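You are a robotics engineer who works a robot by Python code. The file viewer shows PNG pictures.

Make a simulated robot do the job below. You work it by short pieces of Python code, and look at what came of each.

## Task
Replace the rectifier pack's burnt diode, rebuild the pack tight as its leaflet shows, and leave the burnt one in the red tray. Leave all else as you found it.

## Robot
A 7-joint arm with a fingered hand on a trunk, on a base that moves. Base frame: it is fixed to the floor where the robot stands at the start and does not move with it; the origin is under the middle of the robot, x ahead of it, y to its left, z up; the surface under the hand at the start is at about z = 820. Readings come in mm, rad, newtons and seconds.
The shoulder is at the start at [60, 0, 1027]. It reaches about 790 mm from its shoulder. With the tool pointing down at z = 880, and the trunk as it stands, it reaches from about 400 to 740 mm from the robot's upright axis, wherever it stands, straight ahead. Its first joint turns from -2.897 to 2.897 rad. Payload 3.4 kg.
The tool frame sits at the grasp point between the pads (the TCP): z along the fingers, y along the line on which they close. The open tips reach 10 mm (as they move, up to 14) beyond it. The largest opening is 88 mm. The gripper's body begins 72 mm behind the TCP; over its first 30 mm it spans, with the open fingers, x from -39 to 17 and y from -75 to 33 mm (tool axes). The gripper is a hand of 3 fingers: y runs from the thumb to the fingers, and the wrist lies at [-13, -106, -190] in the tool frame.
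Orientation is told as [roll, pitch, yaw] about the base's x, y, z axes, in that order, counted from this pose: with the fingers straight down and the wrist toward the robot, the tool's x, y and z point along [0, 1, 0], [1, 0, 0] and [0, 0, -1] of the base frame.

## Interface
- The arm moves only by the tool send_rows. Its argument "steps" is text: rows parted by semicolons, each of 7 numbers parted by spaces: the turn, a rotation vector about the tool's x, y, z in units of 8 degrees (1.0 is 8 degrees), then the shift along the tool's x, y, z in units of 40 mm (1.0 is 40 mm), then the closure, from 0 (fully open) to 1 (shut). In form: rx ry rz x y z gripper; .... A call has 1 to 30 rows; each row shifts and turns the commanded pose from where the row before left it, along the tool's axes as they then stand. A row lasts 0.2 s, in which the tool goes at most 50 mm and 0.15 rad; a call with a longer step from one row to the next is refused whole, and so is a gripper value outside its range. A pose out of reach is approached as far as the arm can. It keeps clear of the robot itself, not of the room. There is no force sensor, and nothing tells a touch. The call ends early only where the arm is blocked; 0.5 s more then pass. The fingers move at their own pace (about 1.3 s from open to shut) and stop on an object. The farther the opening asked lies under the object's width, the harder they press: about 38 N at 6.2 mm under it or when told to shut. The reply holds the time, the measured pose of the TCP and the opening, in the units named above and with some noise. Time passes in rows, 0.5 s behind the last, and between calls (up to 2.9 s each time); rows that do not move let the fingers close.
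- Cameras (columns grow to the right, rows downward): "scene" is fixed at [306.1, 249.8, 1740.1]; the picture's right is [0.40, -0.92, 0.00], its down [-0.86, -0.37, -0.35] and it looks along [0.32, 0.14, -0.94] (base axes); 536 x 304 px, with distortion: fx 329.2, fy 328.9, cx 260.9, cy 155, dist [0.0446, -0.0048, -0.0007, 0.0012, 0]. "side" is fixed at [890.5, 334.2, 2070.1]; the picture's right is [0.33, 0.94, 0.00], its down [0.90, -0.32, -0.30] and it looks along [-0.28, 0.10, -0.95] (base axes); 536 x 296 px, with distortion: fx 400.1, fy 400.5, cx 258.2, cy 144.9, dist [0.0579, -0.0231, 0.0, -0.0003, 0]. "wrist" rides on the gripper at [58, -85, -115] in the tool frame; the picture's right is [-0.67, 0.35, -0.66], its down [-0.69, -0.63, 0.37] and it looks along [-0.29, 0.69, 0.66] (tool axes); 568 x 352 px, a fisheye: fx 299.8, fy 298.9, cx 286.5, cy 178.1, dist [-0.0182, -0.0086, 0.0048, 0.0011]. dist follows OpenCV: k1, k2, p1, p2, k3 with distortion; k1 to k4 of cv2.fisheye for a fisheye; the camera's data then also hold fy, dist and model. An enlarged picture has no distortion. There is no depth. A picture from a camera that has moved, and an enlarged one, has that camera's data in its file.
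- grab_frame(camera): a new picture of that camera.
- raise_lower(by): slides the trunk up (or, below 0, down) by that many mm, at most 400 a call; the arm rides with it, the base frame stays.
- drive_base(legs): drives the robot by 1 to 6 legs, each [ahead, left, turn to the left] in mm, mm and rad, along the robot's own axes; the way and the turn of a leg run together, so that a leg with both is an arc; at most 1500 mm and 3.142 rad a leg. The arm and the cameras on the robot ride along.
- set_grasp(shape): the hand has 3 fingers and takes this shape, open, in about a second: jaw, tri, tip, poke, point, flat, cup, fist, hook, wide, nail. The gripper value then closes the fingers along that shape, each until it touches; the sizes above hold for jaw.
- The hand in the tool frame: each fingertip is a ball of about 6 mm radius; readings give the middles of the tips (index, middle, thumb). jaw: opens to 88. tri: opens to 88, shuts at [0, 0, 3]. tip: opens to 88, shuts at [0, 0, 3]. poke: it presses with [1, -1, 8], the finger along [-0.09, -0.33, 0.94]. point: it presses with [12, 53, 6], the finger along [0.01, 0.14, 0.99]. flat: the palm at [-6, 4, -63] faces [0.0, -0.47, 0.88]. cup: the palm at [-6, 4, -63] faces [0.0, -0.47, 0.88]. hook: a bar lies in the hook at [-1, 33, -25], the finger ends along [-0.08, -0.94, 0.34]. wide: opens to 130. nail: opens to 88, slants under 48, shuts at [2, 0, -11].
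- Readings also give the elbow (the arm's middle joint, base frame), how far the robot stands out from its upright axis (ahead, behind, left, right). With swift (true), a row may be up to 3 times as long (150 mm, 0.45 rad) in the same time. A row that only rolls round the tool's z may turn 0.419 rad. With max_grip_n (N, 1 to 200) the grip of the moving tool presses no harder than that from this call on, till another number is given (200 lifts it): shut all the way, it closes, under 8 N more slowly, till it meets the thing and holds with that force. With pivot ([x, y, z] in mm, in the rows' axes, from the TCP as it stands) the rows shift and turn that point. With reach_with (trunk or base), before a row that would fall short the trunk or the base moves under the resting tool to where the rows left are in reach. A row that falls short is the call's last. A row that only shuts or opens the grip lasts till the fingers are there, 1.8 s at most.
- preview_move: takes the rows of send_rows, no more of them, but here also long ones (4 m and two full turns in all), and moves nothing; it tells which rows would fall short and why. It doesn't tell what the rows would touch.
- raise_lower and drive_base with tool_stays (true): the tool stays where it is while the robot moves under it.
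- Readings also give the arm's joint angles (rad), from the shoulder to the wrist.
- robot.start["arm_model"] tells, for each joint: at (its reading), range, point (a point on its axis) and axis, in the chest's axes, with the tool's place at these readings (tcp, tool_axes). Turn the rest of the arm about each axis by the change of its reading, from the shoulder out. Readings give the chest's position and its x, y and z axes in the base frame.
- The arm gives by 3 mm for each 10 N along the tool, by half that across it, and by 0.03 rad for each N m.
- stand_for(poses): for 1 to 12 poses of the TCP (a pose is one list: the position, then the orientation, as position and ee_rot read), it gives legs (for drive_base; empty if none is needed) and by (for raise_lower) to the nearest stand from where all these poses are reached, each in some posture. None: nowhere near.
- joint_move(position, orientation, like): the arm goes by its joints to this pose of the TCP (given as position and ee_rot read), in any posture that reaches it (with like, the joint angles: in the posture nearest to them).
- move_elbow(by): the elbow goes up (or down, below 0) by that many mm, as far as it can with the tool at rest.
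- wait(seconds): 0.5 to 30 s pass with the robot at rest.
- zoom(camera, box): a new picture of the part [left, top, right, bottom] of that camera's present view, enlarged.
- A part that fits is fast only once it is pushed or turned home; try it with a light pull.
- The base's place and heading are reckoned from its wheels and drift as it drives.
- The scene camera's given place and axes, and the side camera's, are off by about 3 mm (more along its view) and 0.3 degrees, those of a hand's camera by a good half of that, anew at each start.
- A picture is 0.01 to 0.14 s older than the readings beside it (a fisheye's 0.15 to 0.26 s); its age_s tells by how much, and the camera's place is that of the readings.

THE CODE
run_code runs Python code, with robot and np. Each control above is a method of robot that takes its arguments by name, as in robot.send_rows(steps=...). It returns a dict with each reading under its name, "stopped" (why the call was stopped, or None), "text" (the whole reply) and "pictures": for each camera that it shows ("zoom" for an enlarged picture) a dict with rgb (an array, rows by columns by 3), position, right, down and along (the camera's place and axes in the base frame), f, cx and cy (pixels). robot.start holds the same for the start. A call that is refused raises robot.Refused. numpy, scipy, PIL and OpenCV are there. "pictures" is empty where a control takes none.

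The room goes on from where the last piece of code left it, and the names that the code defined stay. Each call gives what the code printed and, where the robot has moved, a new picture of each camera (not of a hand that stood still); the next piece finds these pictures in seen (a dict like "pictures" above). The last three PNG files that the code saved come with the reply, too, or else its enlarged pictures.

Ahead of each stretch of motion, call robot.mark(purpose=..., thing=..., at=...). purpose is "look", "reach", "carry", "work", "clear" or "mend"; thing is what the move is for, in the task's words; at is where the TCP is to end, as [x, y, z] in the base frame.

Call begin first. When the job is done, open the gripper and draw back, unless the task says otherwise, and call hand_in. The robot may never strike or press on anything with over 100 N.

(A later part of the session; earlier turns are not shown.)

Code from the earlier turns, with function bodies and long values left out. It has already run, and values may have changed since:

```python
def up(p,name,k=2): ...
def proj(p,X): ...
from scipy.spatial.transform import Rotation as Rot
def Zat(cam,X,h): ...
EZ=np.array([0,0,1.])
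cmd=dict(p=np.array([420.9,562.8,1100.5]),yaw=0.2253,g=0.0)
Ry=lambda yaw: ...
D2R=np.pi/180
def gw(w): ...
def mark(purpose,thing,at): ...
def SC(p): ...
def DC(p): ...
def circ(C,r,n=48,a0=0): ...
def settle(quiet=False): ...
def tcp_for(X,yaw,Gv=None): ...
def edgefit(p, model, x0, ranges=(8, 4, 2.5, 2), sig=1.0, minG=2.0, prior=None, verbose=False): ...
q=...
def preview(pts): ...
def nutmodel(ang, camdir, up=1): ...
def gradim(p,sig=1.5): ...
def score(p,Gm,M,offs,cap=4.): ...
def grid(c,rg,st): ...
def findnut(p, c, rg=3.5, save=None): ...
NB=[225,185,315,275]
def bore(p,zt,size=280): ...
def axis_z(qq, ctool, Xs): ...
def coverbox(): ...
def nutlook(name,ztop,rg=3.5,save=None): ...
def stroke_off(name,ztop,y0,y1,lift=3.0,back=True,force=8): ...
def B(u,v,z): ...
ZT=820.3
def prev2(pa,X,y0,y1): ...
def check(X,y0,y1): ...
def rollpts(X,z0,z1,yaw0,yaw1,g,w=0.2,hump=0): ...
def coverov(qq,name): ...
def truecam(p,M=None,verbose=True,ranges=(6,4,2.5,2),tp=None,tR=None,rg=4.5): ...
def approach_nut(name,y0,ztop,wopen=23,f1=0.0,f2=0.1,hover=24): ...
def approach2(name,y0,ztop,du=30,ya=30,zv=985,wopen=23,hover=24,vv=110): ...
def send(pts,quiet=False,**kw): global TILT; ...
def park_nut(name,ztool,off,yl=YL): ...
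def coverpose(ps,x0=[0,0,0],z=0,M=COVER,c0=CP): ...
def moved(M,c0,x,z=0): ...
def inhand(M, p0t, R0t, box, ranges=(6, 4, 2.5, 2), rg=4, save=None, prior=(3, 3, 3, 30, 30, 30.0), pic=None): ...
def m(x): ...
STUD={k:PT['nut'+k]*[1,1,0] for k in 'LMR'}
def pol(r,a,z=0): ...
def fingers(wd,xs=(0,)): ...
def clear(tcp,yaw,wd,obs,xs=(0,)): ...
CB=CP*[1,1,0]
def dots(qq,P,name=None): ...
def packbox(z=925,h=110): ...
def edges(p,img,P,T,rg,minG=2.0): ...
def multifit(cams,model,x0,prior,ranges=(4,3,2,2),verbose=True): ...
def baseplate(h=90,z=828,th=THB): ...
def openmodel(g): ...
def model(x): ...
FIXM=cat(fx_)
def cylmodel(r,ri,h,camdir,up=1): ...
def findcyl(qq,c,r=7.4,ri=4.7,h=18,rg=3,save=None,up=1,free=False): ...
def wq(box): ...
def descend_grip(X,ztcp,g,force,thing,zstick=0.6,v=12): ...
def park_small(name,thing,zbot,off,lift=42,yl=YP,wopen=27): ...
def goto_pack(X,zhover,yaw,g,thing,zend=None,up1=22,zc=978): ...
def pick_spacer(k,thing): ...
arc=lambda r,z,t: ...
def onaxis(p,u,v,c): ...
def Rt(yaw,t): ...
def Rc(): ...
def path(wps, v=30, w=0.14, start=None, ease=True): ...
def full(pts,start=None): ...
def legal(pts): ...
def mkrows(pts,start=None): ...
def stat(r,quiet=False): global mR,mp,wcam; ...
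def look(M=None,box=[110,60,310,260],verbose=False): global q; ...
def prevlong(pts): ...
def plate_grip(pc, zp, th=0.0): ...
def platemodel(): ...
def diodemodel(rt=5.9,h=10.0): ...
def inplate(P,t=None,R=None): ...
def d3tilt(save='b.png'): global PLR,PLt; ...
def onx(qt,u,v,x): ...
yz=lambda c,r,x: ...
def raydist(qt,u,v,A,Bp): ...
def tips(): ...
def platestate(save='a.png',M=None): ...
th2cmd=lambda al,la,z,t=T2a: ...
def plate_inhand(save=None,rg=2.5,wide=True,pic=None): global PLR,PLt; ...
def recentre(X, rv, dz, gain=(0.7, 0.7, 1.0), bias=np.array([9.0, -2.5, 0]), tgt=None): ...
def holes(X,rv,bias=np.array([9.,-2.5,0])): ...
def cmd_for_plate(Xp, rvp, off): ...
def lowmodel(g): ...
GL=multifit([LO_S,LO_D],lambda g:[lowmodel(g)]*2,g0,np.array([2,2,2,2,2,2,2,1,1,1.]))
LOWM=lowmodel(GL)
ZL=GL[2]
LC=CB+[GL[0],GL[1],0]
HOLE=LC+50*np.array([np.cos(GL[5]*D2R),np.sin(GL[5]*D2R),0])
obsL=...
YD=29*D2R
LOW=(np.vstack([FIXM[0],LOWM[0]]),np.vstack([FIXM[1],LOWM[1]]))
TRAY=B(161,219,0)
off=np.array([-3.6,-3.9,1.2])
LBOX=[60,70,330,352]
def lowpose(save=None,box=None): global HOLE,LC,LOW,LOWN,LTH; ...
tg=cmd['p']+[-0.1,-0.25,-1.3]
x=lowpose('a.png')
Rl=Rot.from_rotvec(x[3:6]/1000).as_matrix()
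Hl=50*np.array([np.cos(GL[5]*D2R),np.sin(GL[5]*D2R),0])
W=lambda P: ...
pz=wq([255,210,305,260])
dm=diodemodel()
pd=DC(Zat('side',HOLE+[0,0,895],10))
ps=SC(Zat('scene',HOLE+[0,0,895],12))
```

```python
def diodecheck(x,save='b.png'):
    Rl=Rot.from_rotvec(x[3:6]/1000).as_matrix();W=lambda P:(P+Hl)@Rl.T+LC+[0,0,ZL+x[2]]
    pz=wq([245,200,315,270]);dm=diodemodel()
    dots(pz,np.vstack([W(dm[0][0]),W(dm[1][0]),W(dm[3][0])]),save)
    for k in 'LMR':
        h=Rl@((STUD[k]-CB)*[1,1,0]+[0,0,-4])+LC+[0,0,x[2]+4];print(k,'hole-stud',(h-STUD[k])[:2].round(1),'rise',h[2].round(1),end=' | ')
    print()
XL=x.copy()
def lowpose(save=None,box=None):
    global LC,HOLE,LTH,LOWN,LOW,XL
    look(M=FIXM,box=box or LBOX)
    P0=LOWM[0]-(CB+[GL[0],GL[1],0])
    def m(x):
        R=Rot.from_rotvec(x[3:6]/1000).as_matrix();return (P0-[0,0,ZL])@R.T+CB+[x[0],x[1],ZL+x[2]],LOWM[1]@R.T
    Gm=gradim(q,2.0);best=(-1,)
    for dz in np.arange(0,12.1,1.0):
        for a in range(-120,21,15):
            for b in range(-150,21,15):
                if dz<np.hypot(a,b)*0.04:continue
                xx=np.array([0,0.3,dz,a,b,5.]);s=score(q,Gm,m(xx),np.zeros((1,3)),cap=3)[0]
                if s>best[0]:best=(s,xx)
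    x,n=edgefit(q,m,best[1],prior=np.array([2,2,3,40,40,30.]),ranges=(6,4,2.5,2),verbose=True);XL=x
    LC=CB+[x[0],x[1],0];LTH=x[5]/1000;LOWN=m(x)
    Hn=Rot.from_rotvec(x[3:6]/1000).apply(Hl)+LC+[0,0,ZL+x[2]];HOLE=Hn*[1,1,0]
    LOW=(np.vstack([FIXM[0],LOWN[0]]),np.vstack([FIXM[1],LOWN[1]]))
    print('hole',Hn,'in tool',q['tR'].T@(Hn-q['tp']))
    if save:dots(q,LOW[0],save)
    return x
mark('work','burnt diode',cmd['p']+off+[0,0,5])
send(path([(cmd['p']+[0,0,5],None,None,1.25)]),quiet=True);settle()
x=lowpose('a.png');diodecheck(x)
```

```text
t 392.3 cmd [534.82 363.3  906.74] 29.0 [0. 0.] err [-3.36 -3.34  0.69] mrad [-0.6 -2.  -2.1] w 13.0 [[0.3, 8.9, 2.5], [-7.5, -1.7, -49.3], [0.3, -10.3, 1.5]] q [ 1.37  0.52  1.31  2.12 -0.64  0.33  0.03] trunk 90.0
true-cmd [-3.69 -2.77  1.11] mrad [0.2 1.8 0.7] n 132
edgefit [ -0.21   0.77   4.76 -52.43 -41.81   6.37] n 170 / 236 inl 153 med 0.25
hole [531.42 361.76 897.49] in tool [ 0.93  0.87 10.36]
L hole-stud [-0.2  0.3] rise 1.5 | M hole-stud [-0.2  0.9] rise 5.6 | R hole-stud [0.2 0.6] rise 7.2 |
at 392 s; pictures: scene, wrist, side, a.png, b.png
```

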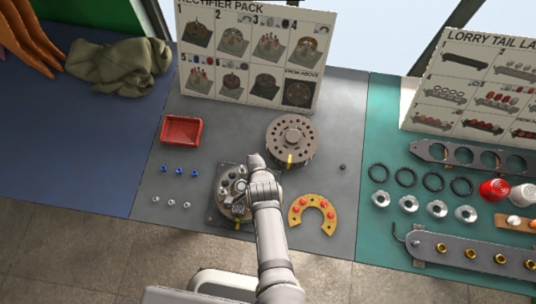

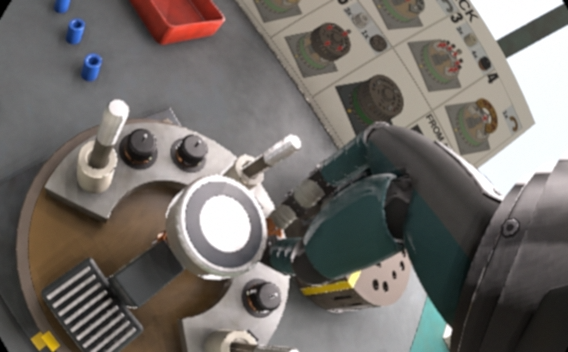

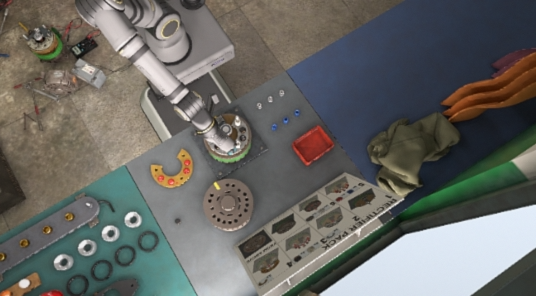

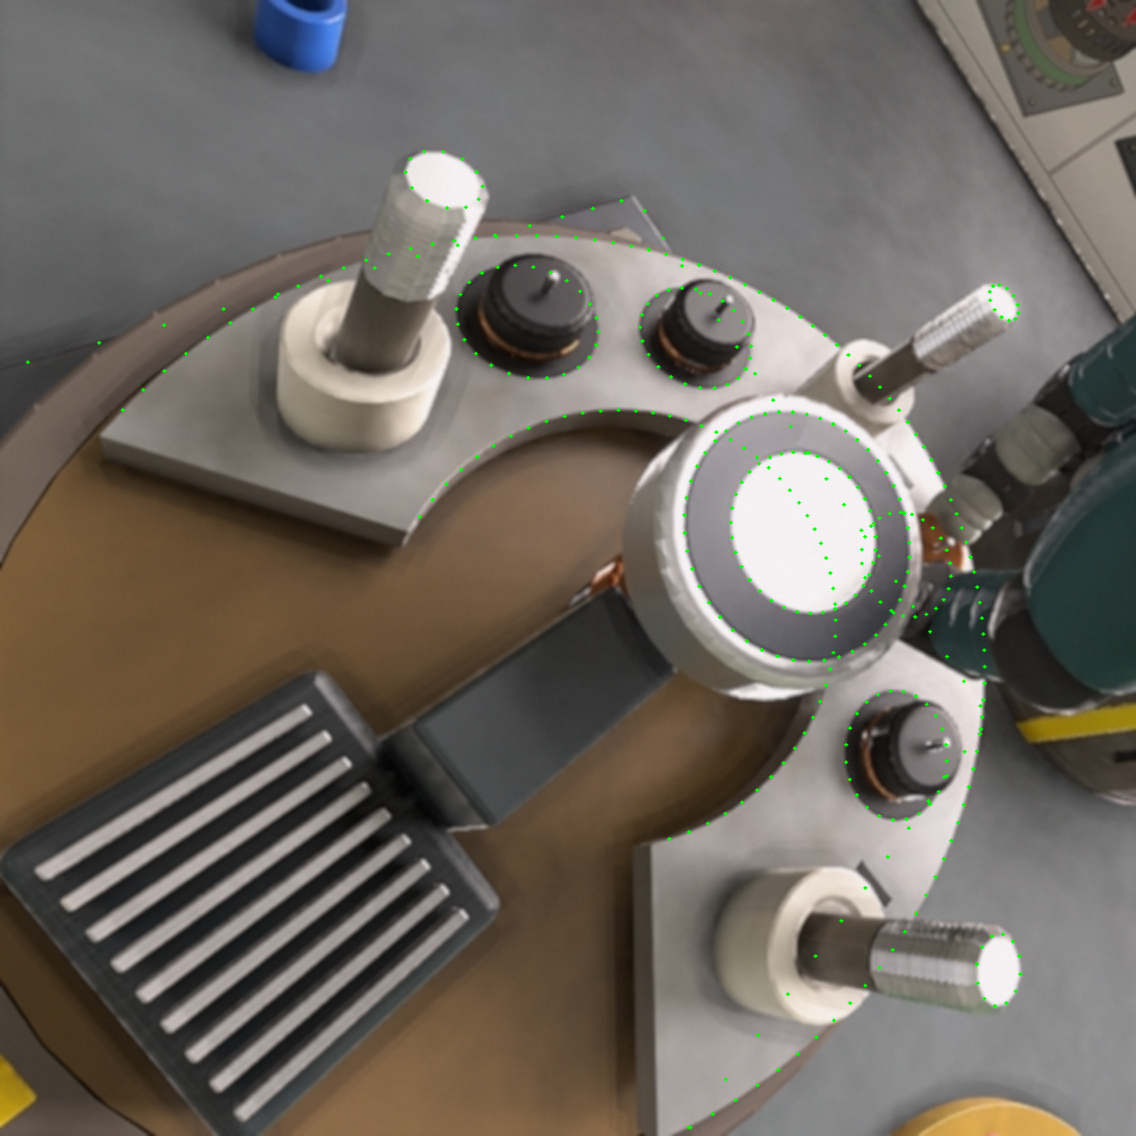

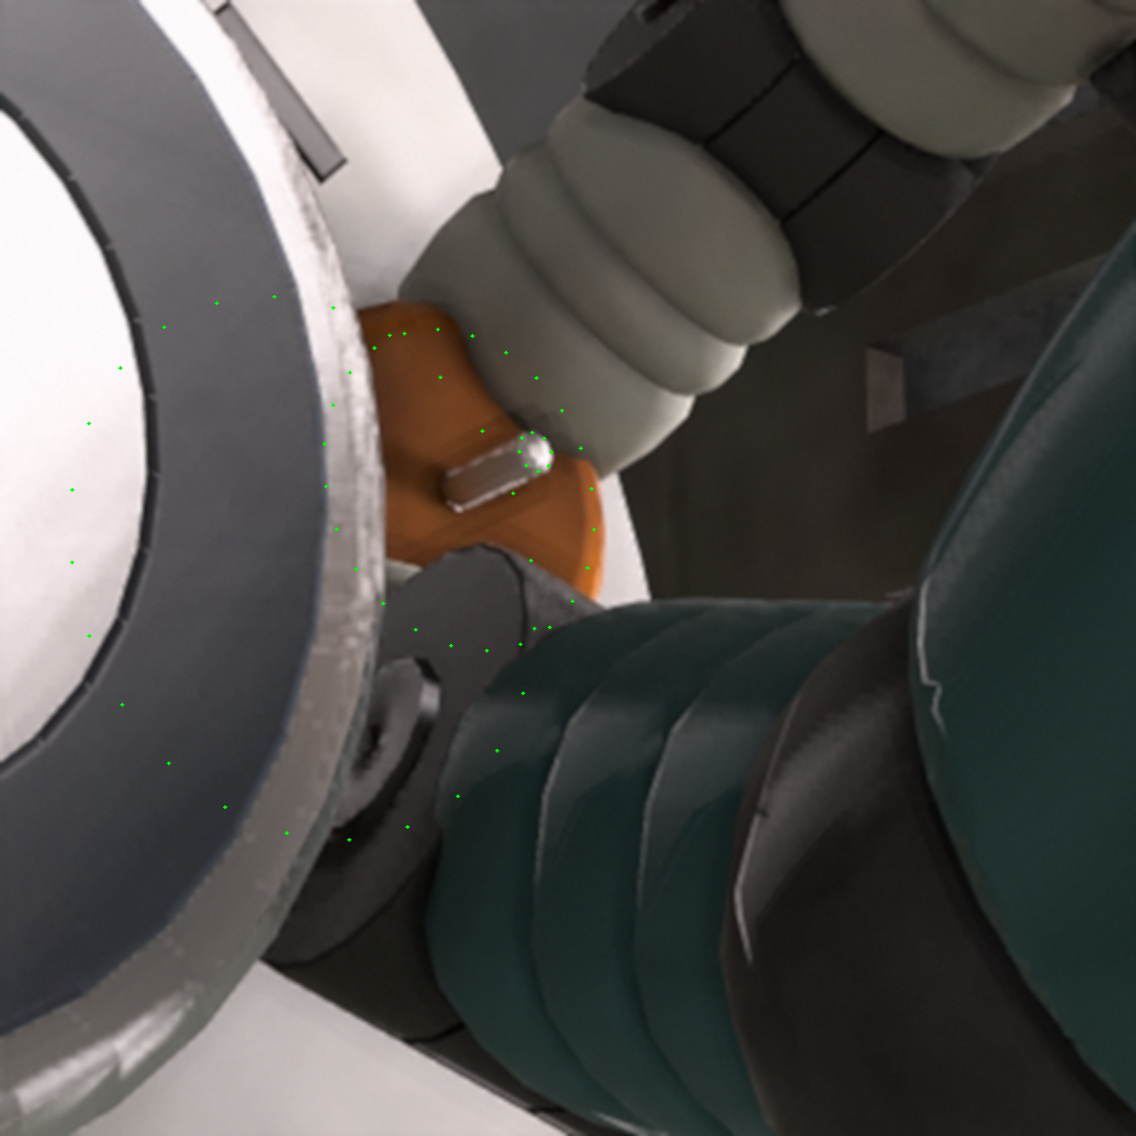

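```python
eD=np.array([np.cos(YD),np.sin(YD),0]);pb=cmd['p'].copy();pb[2]=899.6
mark('work','burnt diode',pb+off+3.2*eD+[0,0,4])
send(path([(pb,None,None,2),(pb+3.2*eD,None,None,1.2),(pb+3.2*eD+[0,0,4],None,None,1.0)]),quiet=True);settle()
x=lowpose('a.png');diodecheck(x)
```

```text
t 395.5 cmd [537.62 364.85 903.6 ] 29.0 [0. 0.] err [-4.73 -3.63  0.35] mrad [ 1.4 -0.3 -0.9] w 11.0 [[0.8, 7.8, 2.8], [-7.5, -1.7, -49.3], [0.9, -12.3, 2.0]] q [ 1.34  0.53  1.28  2.11 -0.65  0.32  0.03] trunk 90.0
true-cmd [-4.38 -4.37  0.84] mrad [-0.5  2.8  0.7] n 133
edgefit [  0.35   0.55   2.27 -23.67 -17.91   8.19] n 179 / 236 inl 162 med 0.26
hole [532.04 361.58 893.47] in tool [ 1.53 -0.48 10.97]
L hole-stud [0.1 0.2] rise 0.8 | M hole-stud [0.2 0.8] rise 2.6 | R hole-stud [0.8 0.4] rise 3.4 |
at 395 s; pictures: scene, wrist, side, a.png, b.png
```

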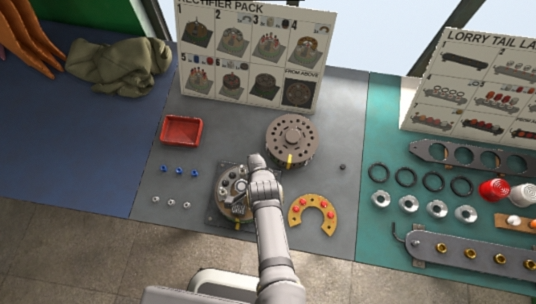

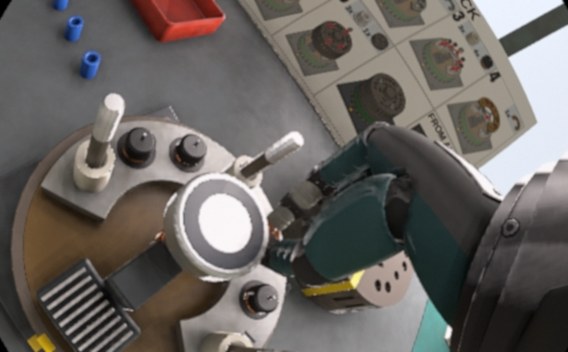

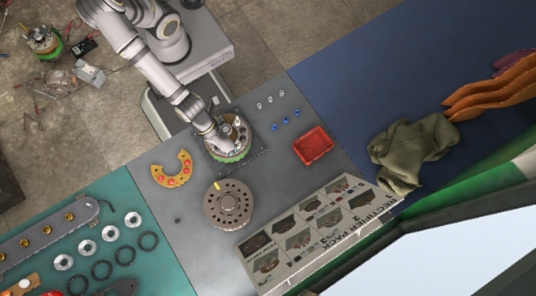

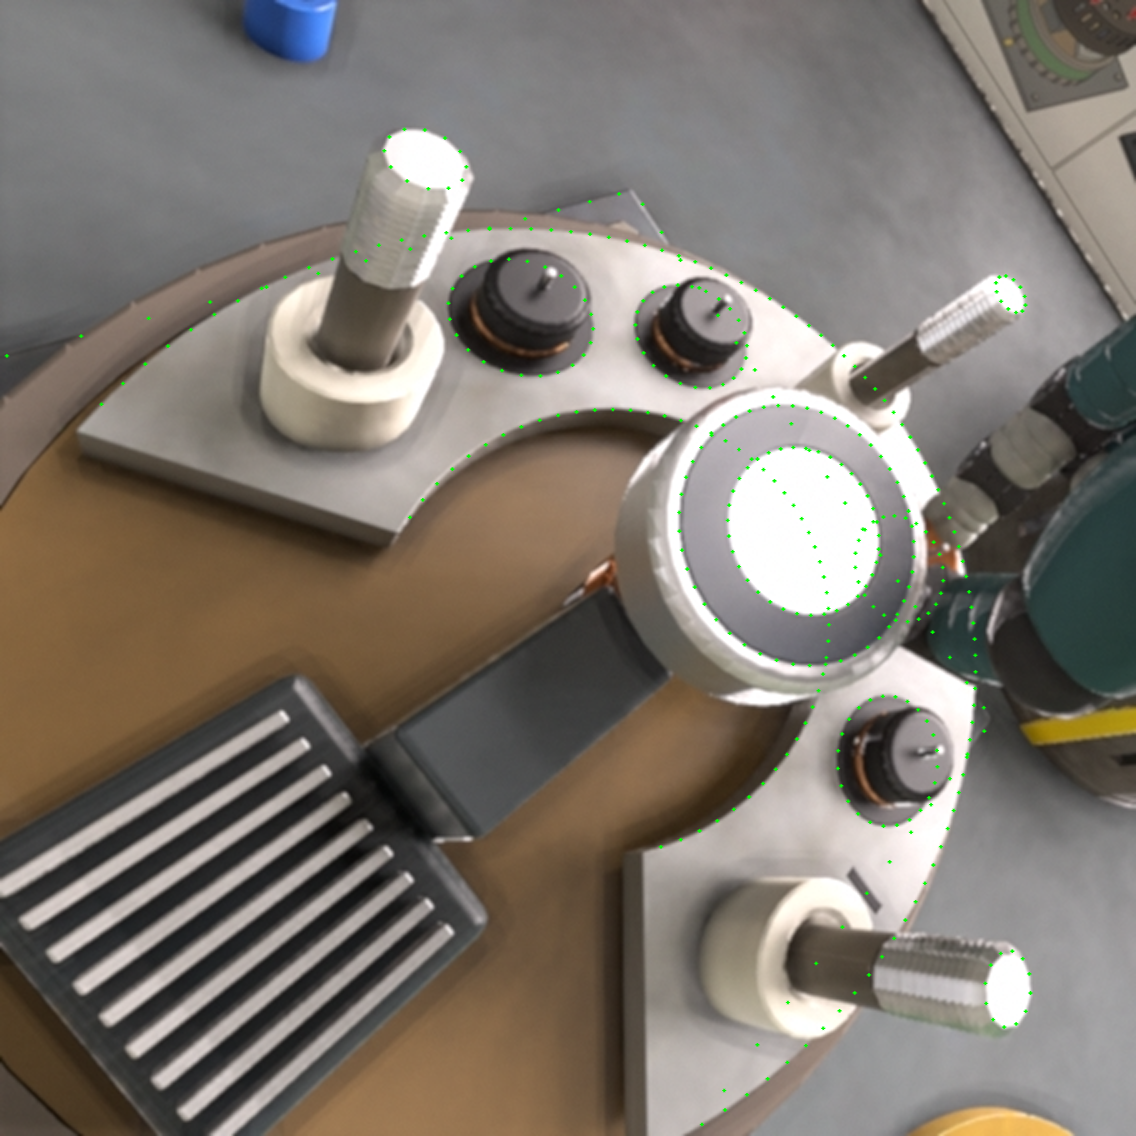

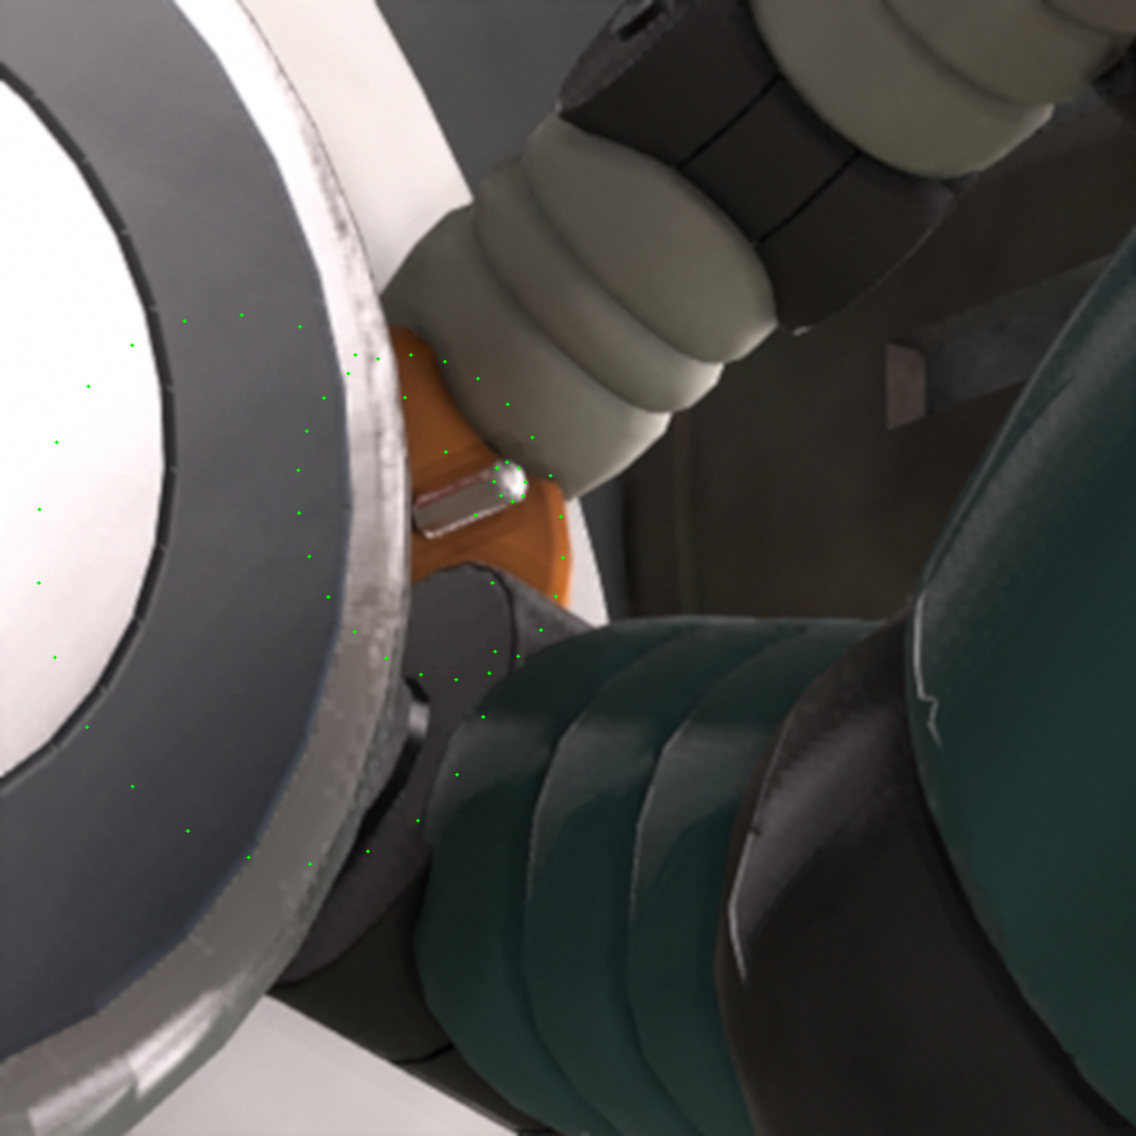

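```python
for yw in range(10,80,10): print(yw,clear(HOLE+[0,0,ZL+14],yw*D2R,8,[o if not o[0].startswith(('d','pin','white')) else (o[0],o[1],o[2],o[3]+3) for o in obsL]))
GD=np.array([1.1,0.7,0]);AX=CB+Hl+[0.0,0.1,0];zc=cmd['p'][2]
def at_axis(yaw,z,off=np.array([-3.6,-3.6,0])): return tcp_for(AX*[1,1,0]+[0,0,z],yaw,GD)-off
pts=path([(at_axis(YD,zc),None,None,1.5)],ease=False)+[(at_axis(a*D2R,zc),a*D2R,cmd['g']) for a in (32,38,44,50,56,60)]
print(preview(pts))
mark('work','burnt diode',at_axis(60*D2R,zc)+off)
send(pts,quiet=True);settle()
x=lowpose('a.png',box=[60,70,330,352]);diodecheck(x)
```

```text
10 (np.float64(-0.2), 'bearing')
20 (np.float64(3.6), 'bearing')
30 (np.float64(8.0), 'bearing')
40 (np.float64(8.0), 'd4')
50 (np.float64(6.9), 'whiteM')
60 (np.float64(3.9), 'whiteM')
70 (np.float64(1.3), 'whiteM')
every row is in reach
t 398.1 cmd [535.8  363.16 903.6 ] 60.0 [0. 0.] err [-2.36 -4.36  1.55] mrad [ 3.8 -7.1 -2.2] w 10.3 [[0.9, 8.9, 3.3], [-7.5, -1.7, -49.3], [-0.5, -9.4, 2.1]] q [ 1.38  1.    1.45  1.91 -0.69  0.71 -0.61] trunk 90.0
true-cmd [-2.22 -4.29  1.14] mrad [ 3.2 -6.2 -2.5] n 129
edgefit [ -0.29   0.38   1.85 -15.46 -22.47   7.09] n 148 / 236 inl 133 med 0.28
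hole [531.38 361.34 893.17] in tool [ 3.19  0.96 11.57]
L hole-stud [-0.5  0.1] rise 0.6 | M hole-stud [-0.4  0.6] rise 2.6 | R hole-stud [0.1 0.3] rise 2.5 |
at 398 s; pictures: scene, wrist, side, a.png, b.png
```

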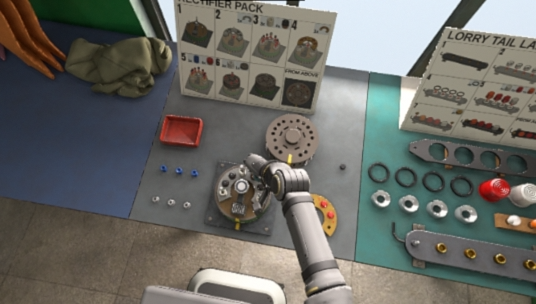

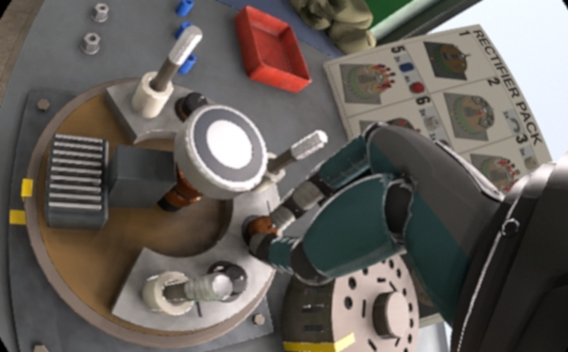

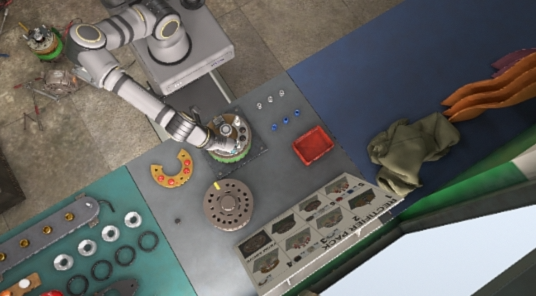

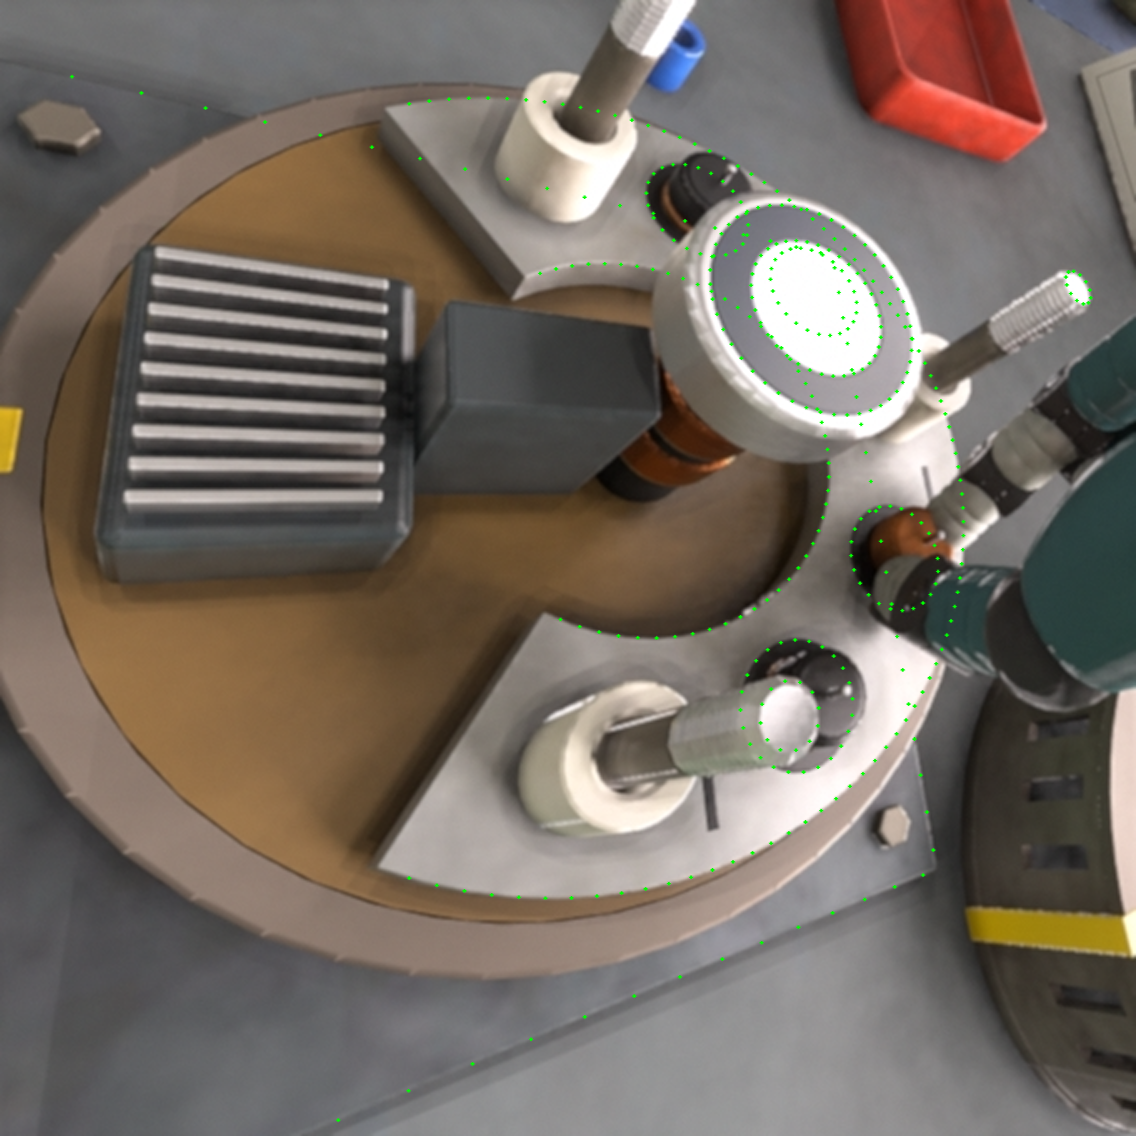

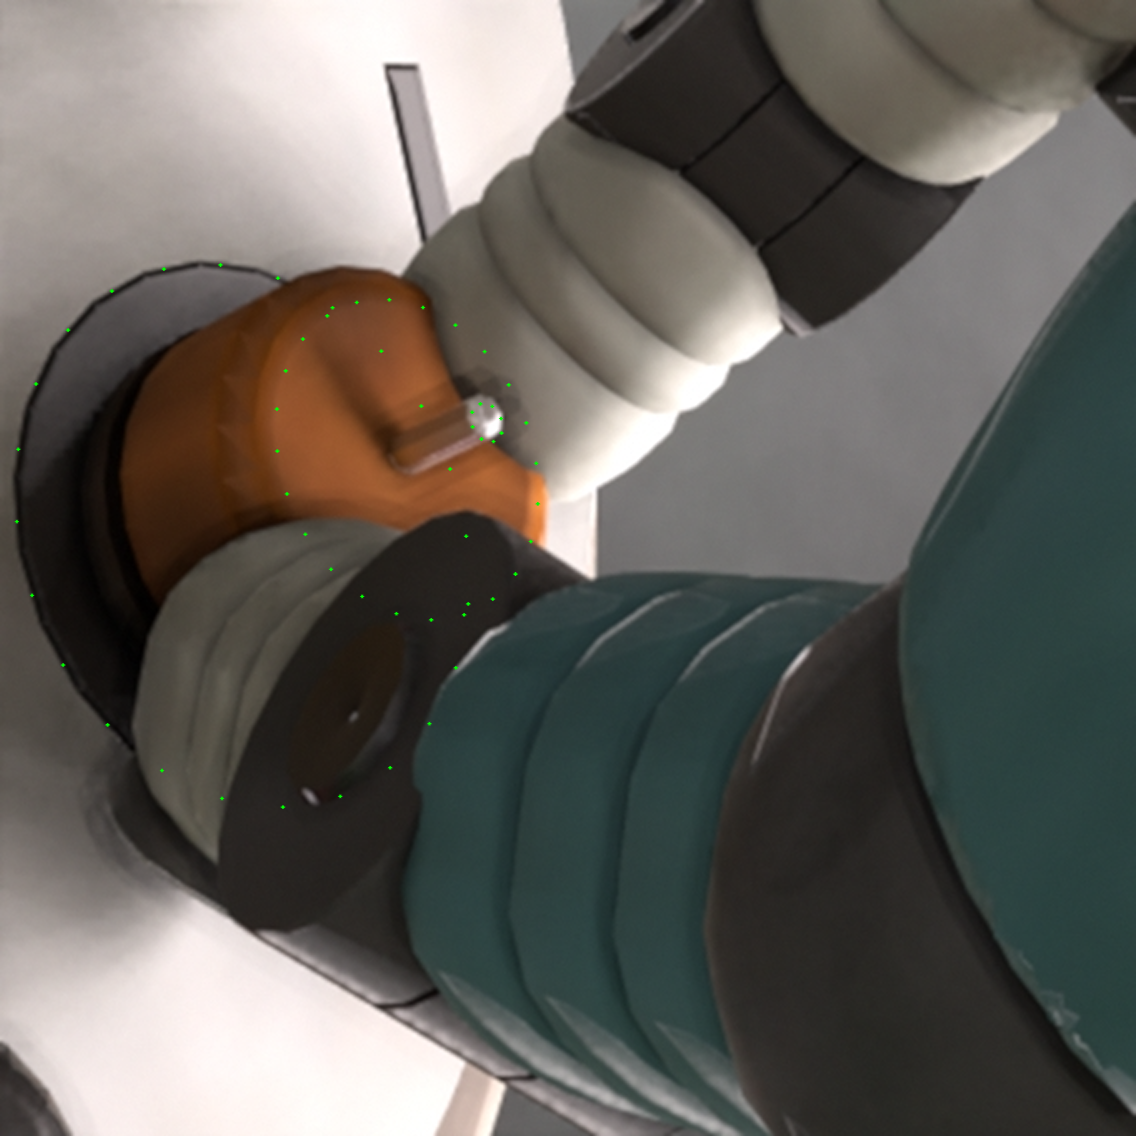

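```python
for yw in (40,44,48,52,56,60): print(yw,clear(HOLE+[0,0,ZL+10.5],yw*D2R,20,obsL),clear(HOLE+[0,0,ZL+10.5],yw*D2R,20,[o for o in obsL if o[0]!='d4']))
YD=48*D2R;GD=np.array([0.4,0.7,0]);off=np.array([-2.8,-4.0,1.4])
p1=cmd['p']-[0,0,3.3];tg=tcp_for(HOLE+[0,0,ZL+10.6],YD,GD)-off;print(tg-p1)
mark('mend','burnt diode',tg+off)
send(path([(p1,None,None,1.7)])+[(p1,cmd['yaw'],gw(19.5))],quiet=True)
send(path([(tg+[0,0,0.8],YD,None,2)],w=0.1)+[(tg,YD,cmd['g'])],quiet=True);settle()
x=lowpose('a.png');diodecheck(x)
```

```text
40 (np.float64(3.0), 'd4') (np.float64(6.2), 'pin4')
44 (np.float64(2.4), 'd4') (np.float64(5.3), 'pin4')
48 (np.float64(2.0), 'd4') (np.float64(4.7), 'pin4')
52 (np.float64(1.8), 'd4') (np.float64(4.2), 'pin4')
56 (np.float64(1.7), 'd4') (np.float64(3.5), 'whiteM')
60 (np.float64(1.8), 'd4') (np.float64(1.9), 'whiteM')
[-1.79  1.4  -1.06]
t 402.1 cmd [534.01 364.56 899.24] 48.0 [0. 0.] err [-2.73 -1.49  0.45] mrad [2.6 0.  4. ] w 19.3 [[-0.3, 16.2, 3.9], [-6.7, -2.5, -40.3], [0.4, -18.0, 3.1]] q [ 1.4   0.84  1.4   2.01 -0.68  0.54 -0.38] trunk 90.0
true-cmd [-3.01 -2.92  1.6 ] mrad [-0.7 -1.   4.7] n 111
edgefit [ 0.13  0.79  0.05  4.27 -6.19  6.95] n 157 / 236 inl 144 med 0.26
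hole [531.82 361.74 890.33] in tool [-0.53  0.61 10.51]
L hole-stud [-0.1  0.6] rise 0.1 | M hole-stud [0.  1.1] rise 0.4 | R hole-stud [0.5 0.8] rise -0.2 |
at 402 s; pictures: scene, wrist, side, a.png, b.png
```

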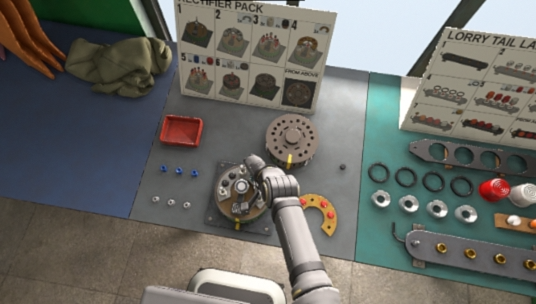

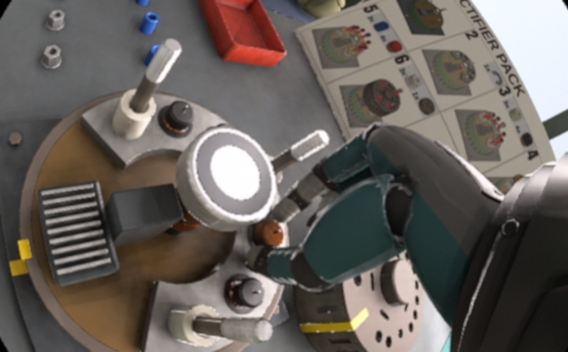

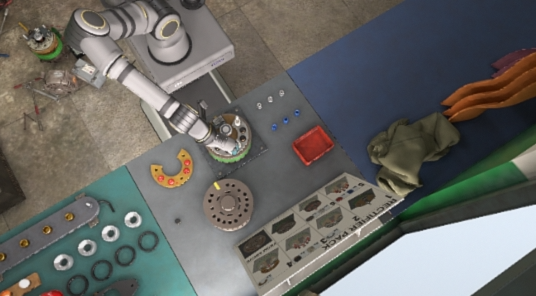

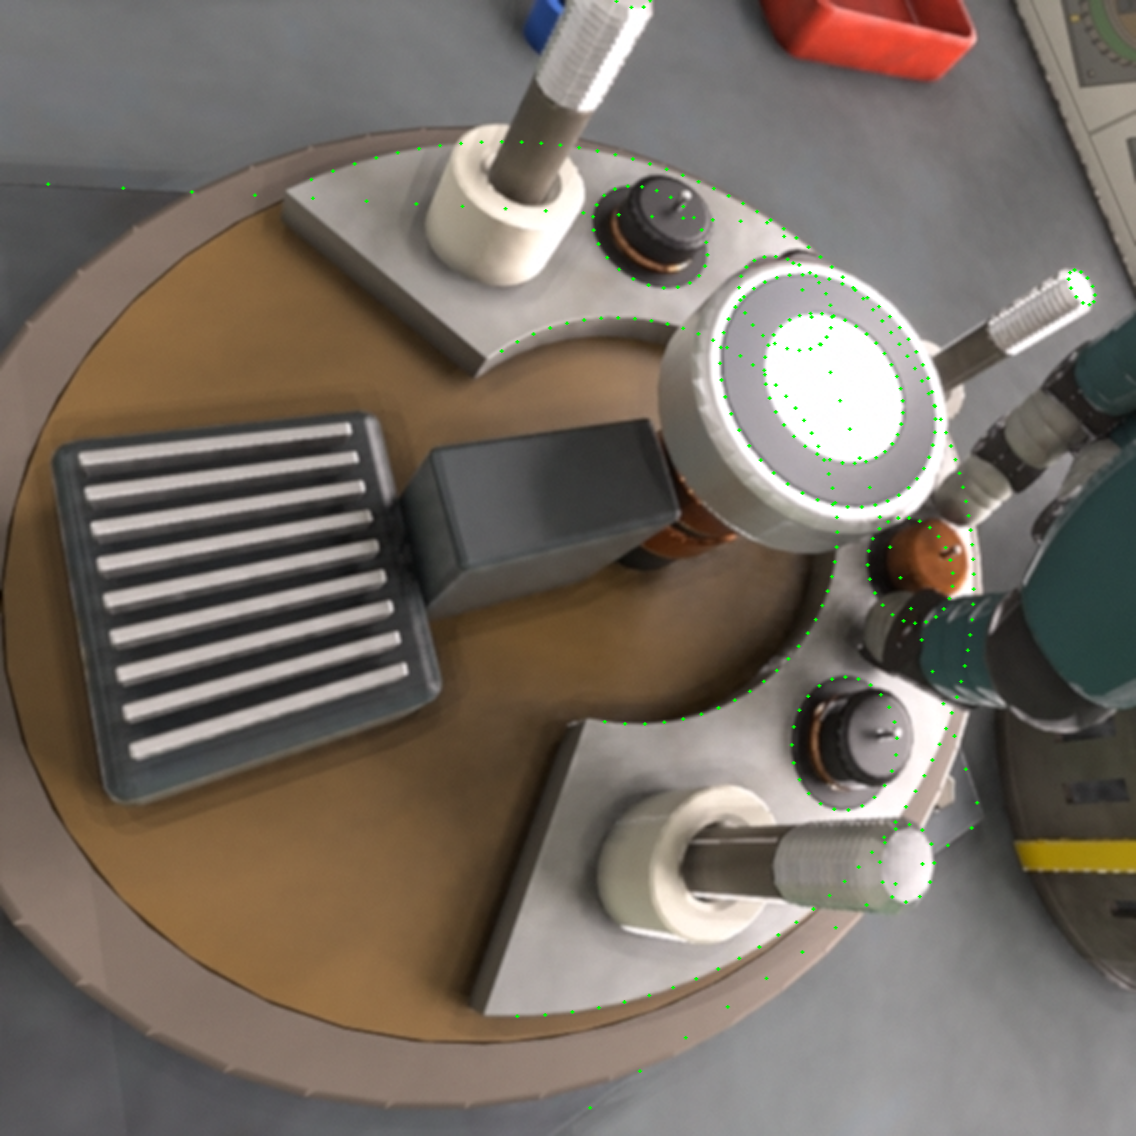

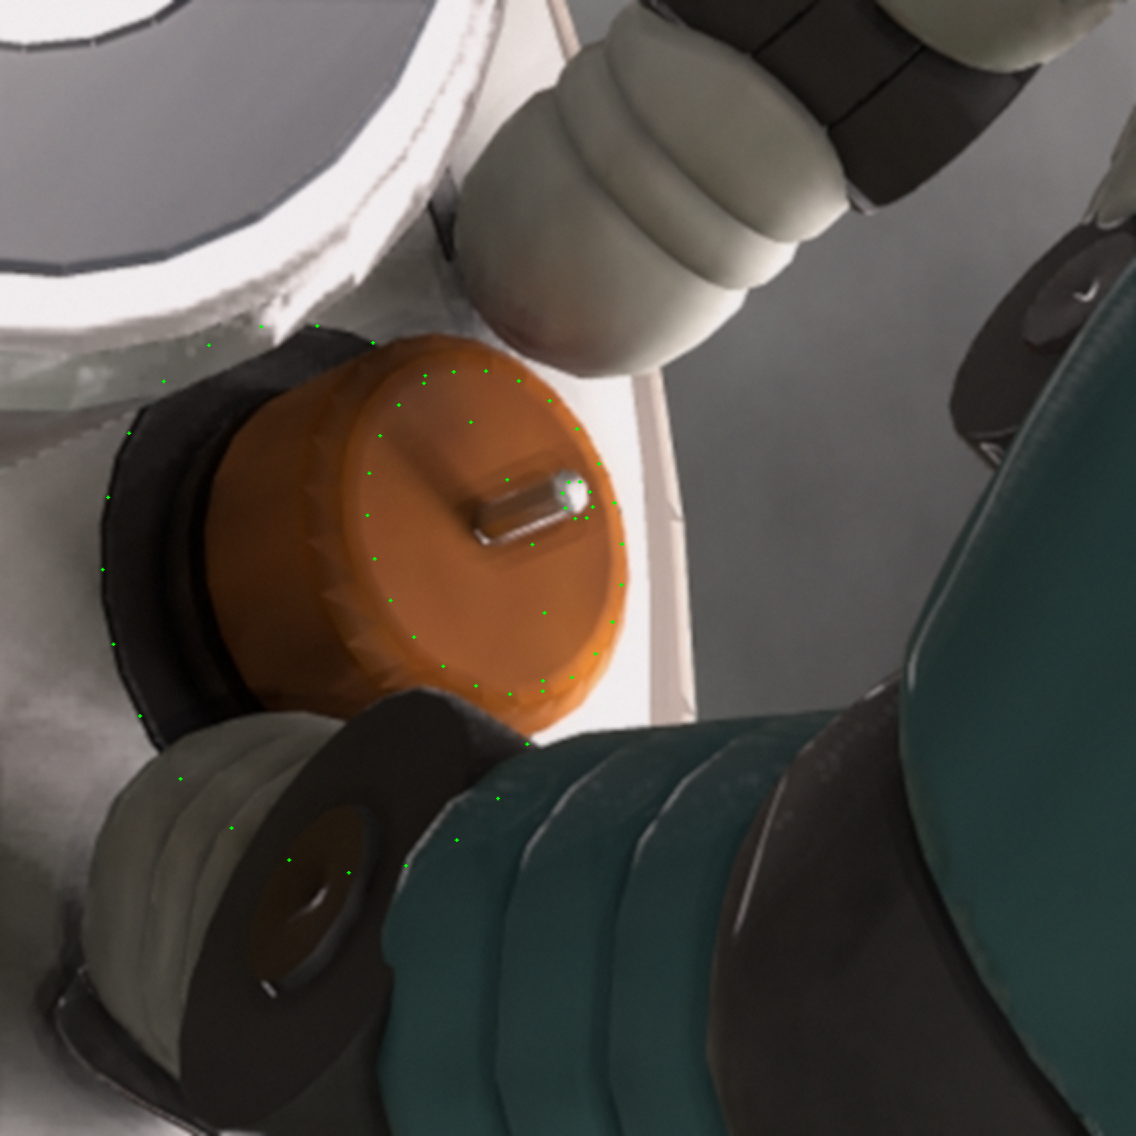

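```python
ex=Ry(YD)[:,0];tg=cmd['p']-0.7*ex-[0,0,0.2]
mark('reach','burnt diode',tg+off)
send([(tg,YD,cmd['g']),(tg,YD,gw(9))],quiet=True,max_grip_n=7.5);settle(True)
ein=np.array([np.cos(150*D2R),np.sin(150*D2R),0]);p2=tg+[0,0,14]+1.7*ein
mark('work','burnt diode',p2+off)
send(path([(p2,None,None,2.0)]),quiet=True);settle()
x=lowpose('a.png');diodecheck(x)
```

```text
t 406.2 cmd [533.06 364.94 913.04] 48.0 [0. 0.] err [-1.18 -4.75 -0.11] mrad [-1.6  1.7  3.7] w 13.5 [[1.0, 10.2, 3.8], [-7.3, -2.5, -49.3], [1.8, -11.3, 1.7]] q [ 1.42  0.85  1.44  2.   -0.69  0.58 -0.36] trunk 90.0
true-cmd [-2.42 -3.96  0.93] mrad [ 0.7 -5.3  2.7] n 130
edgefit [ -0.12   0.61   7.7  -74.43 -98.38  -0.34] n 162 / 236 inl 142 med 0.25
hole [531.2  361.42 903.44] in tool [-0.08  0.67 10.53]
L hole-stud [0.6 0.1] rise 2.1 | M hole-stud [0.1 0.4] rise 10.7 | R hole-stud [0.1 0.4] rise 11.1 |
at 406 s; pictures: scene, wrist, side, a.png, b.png
```

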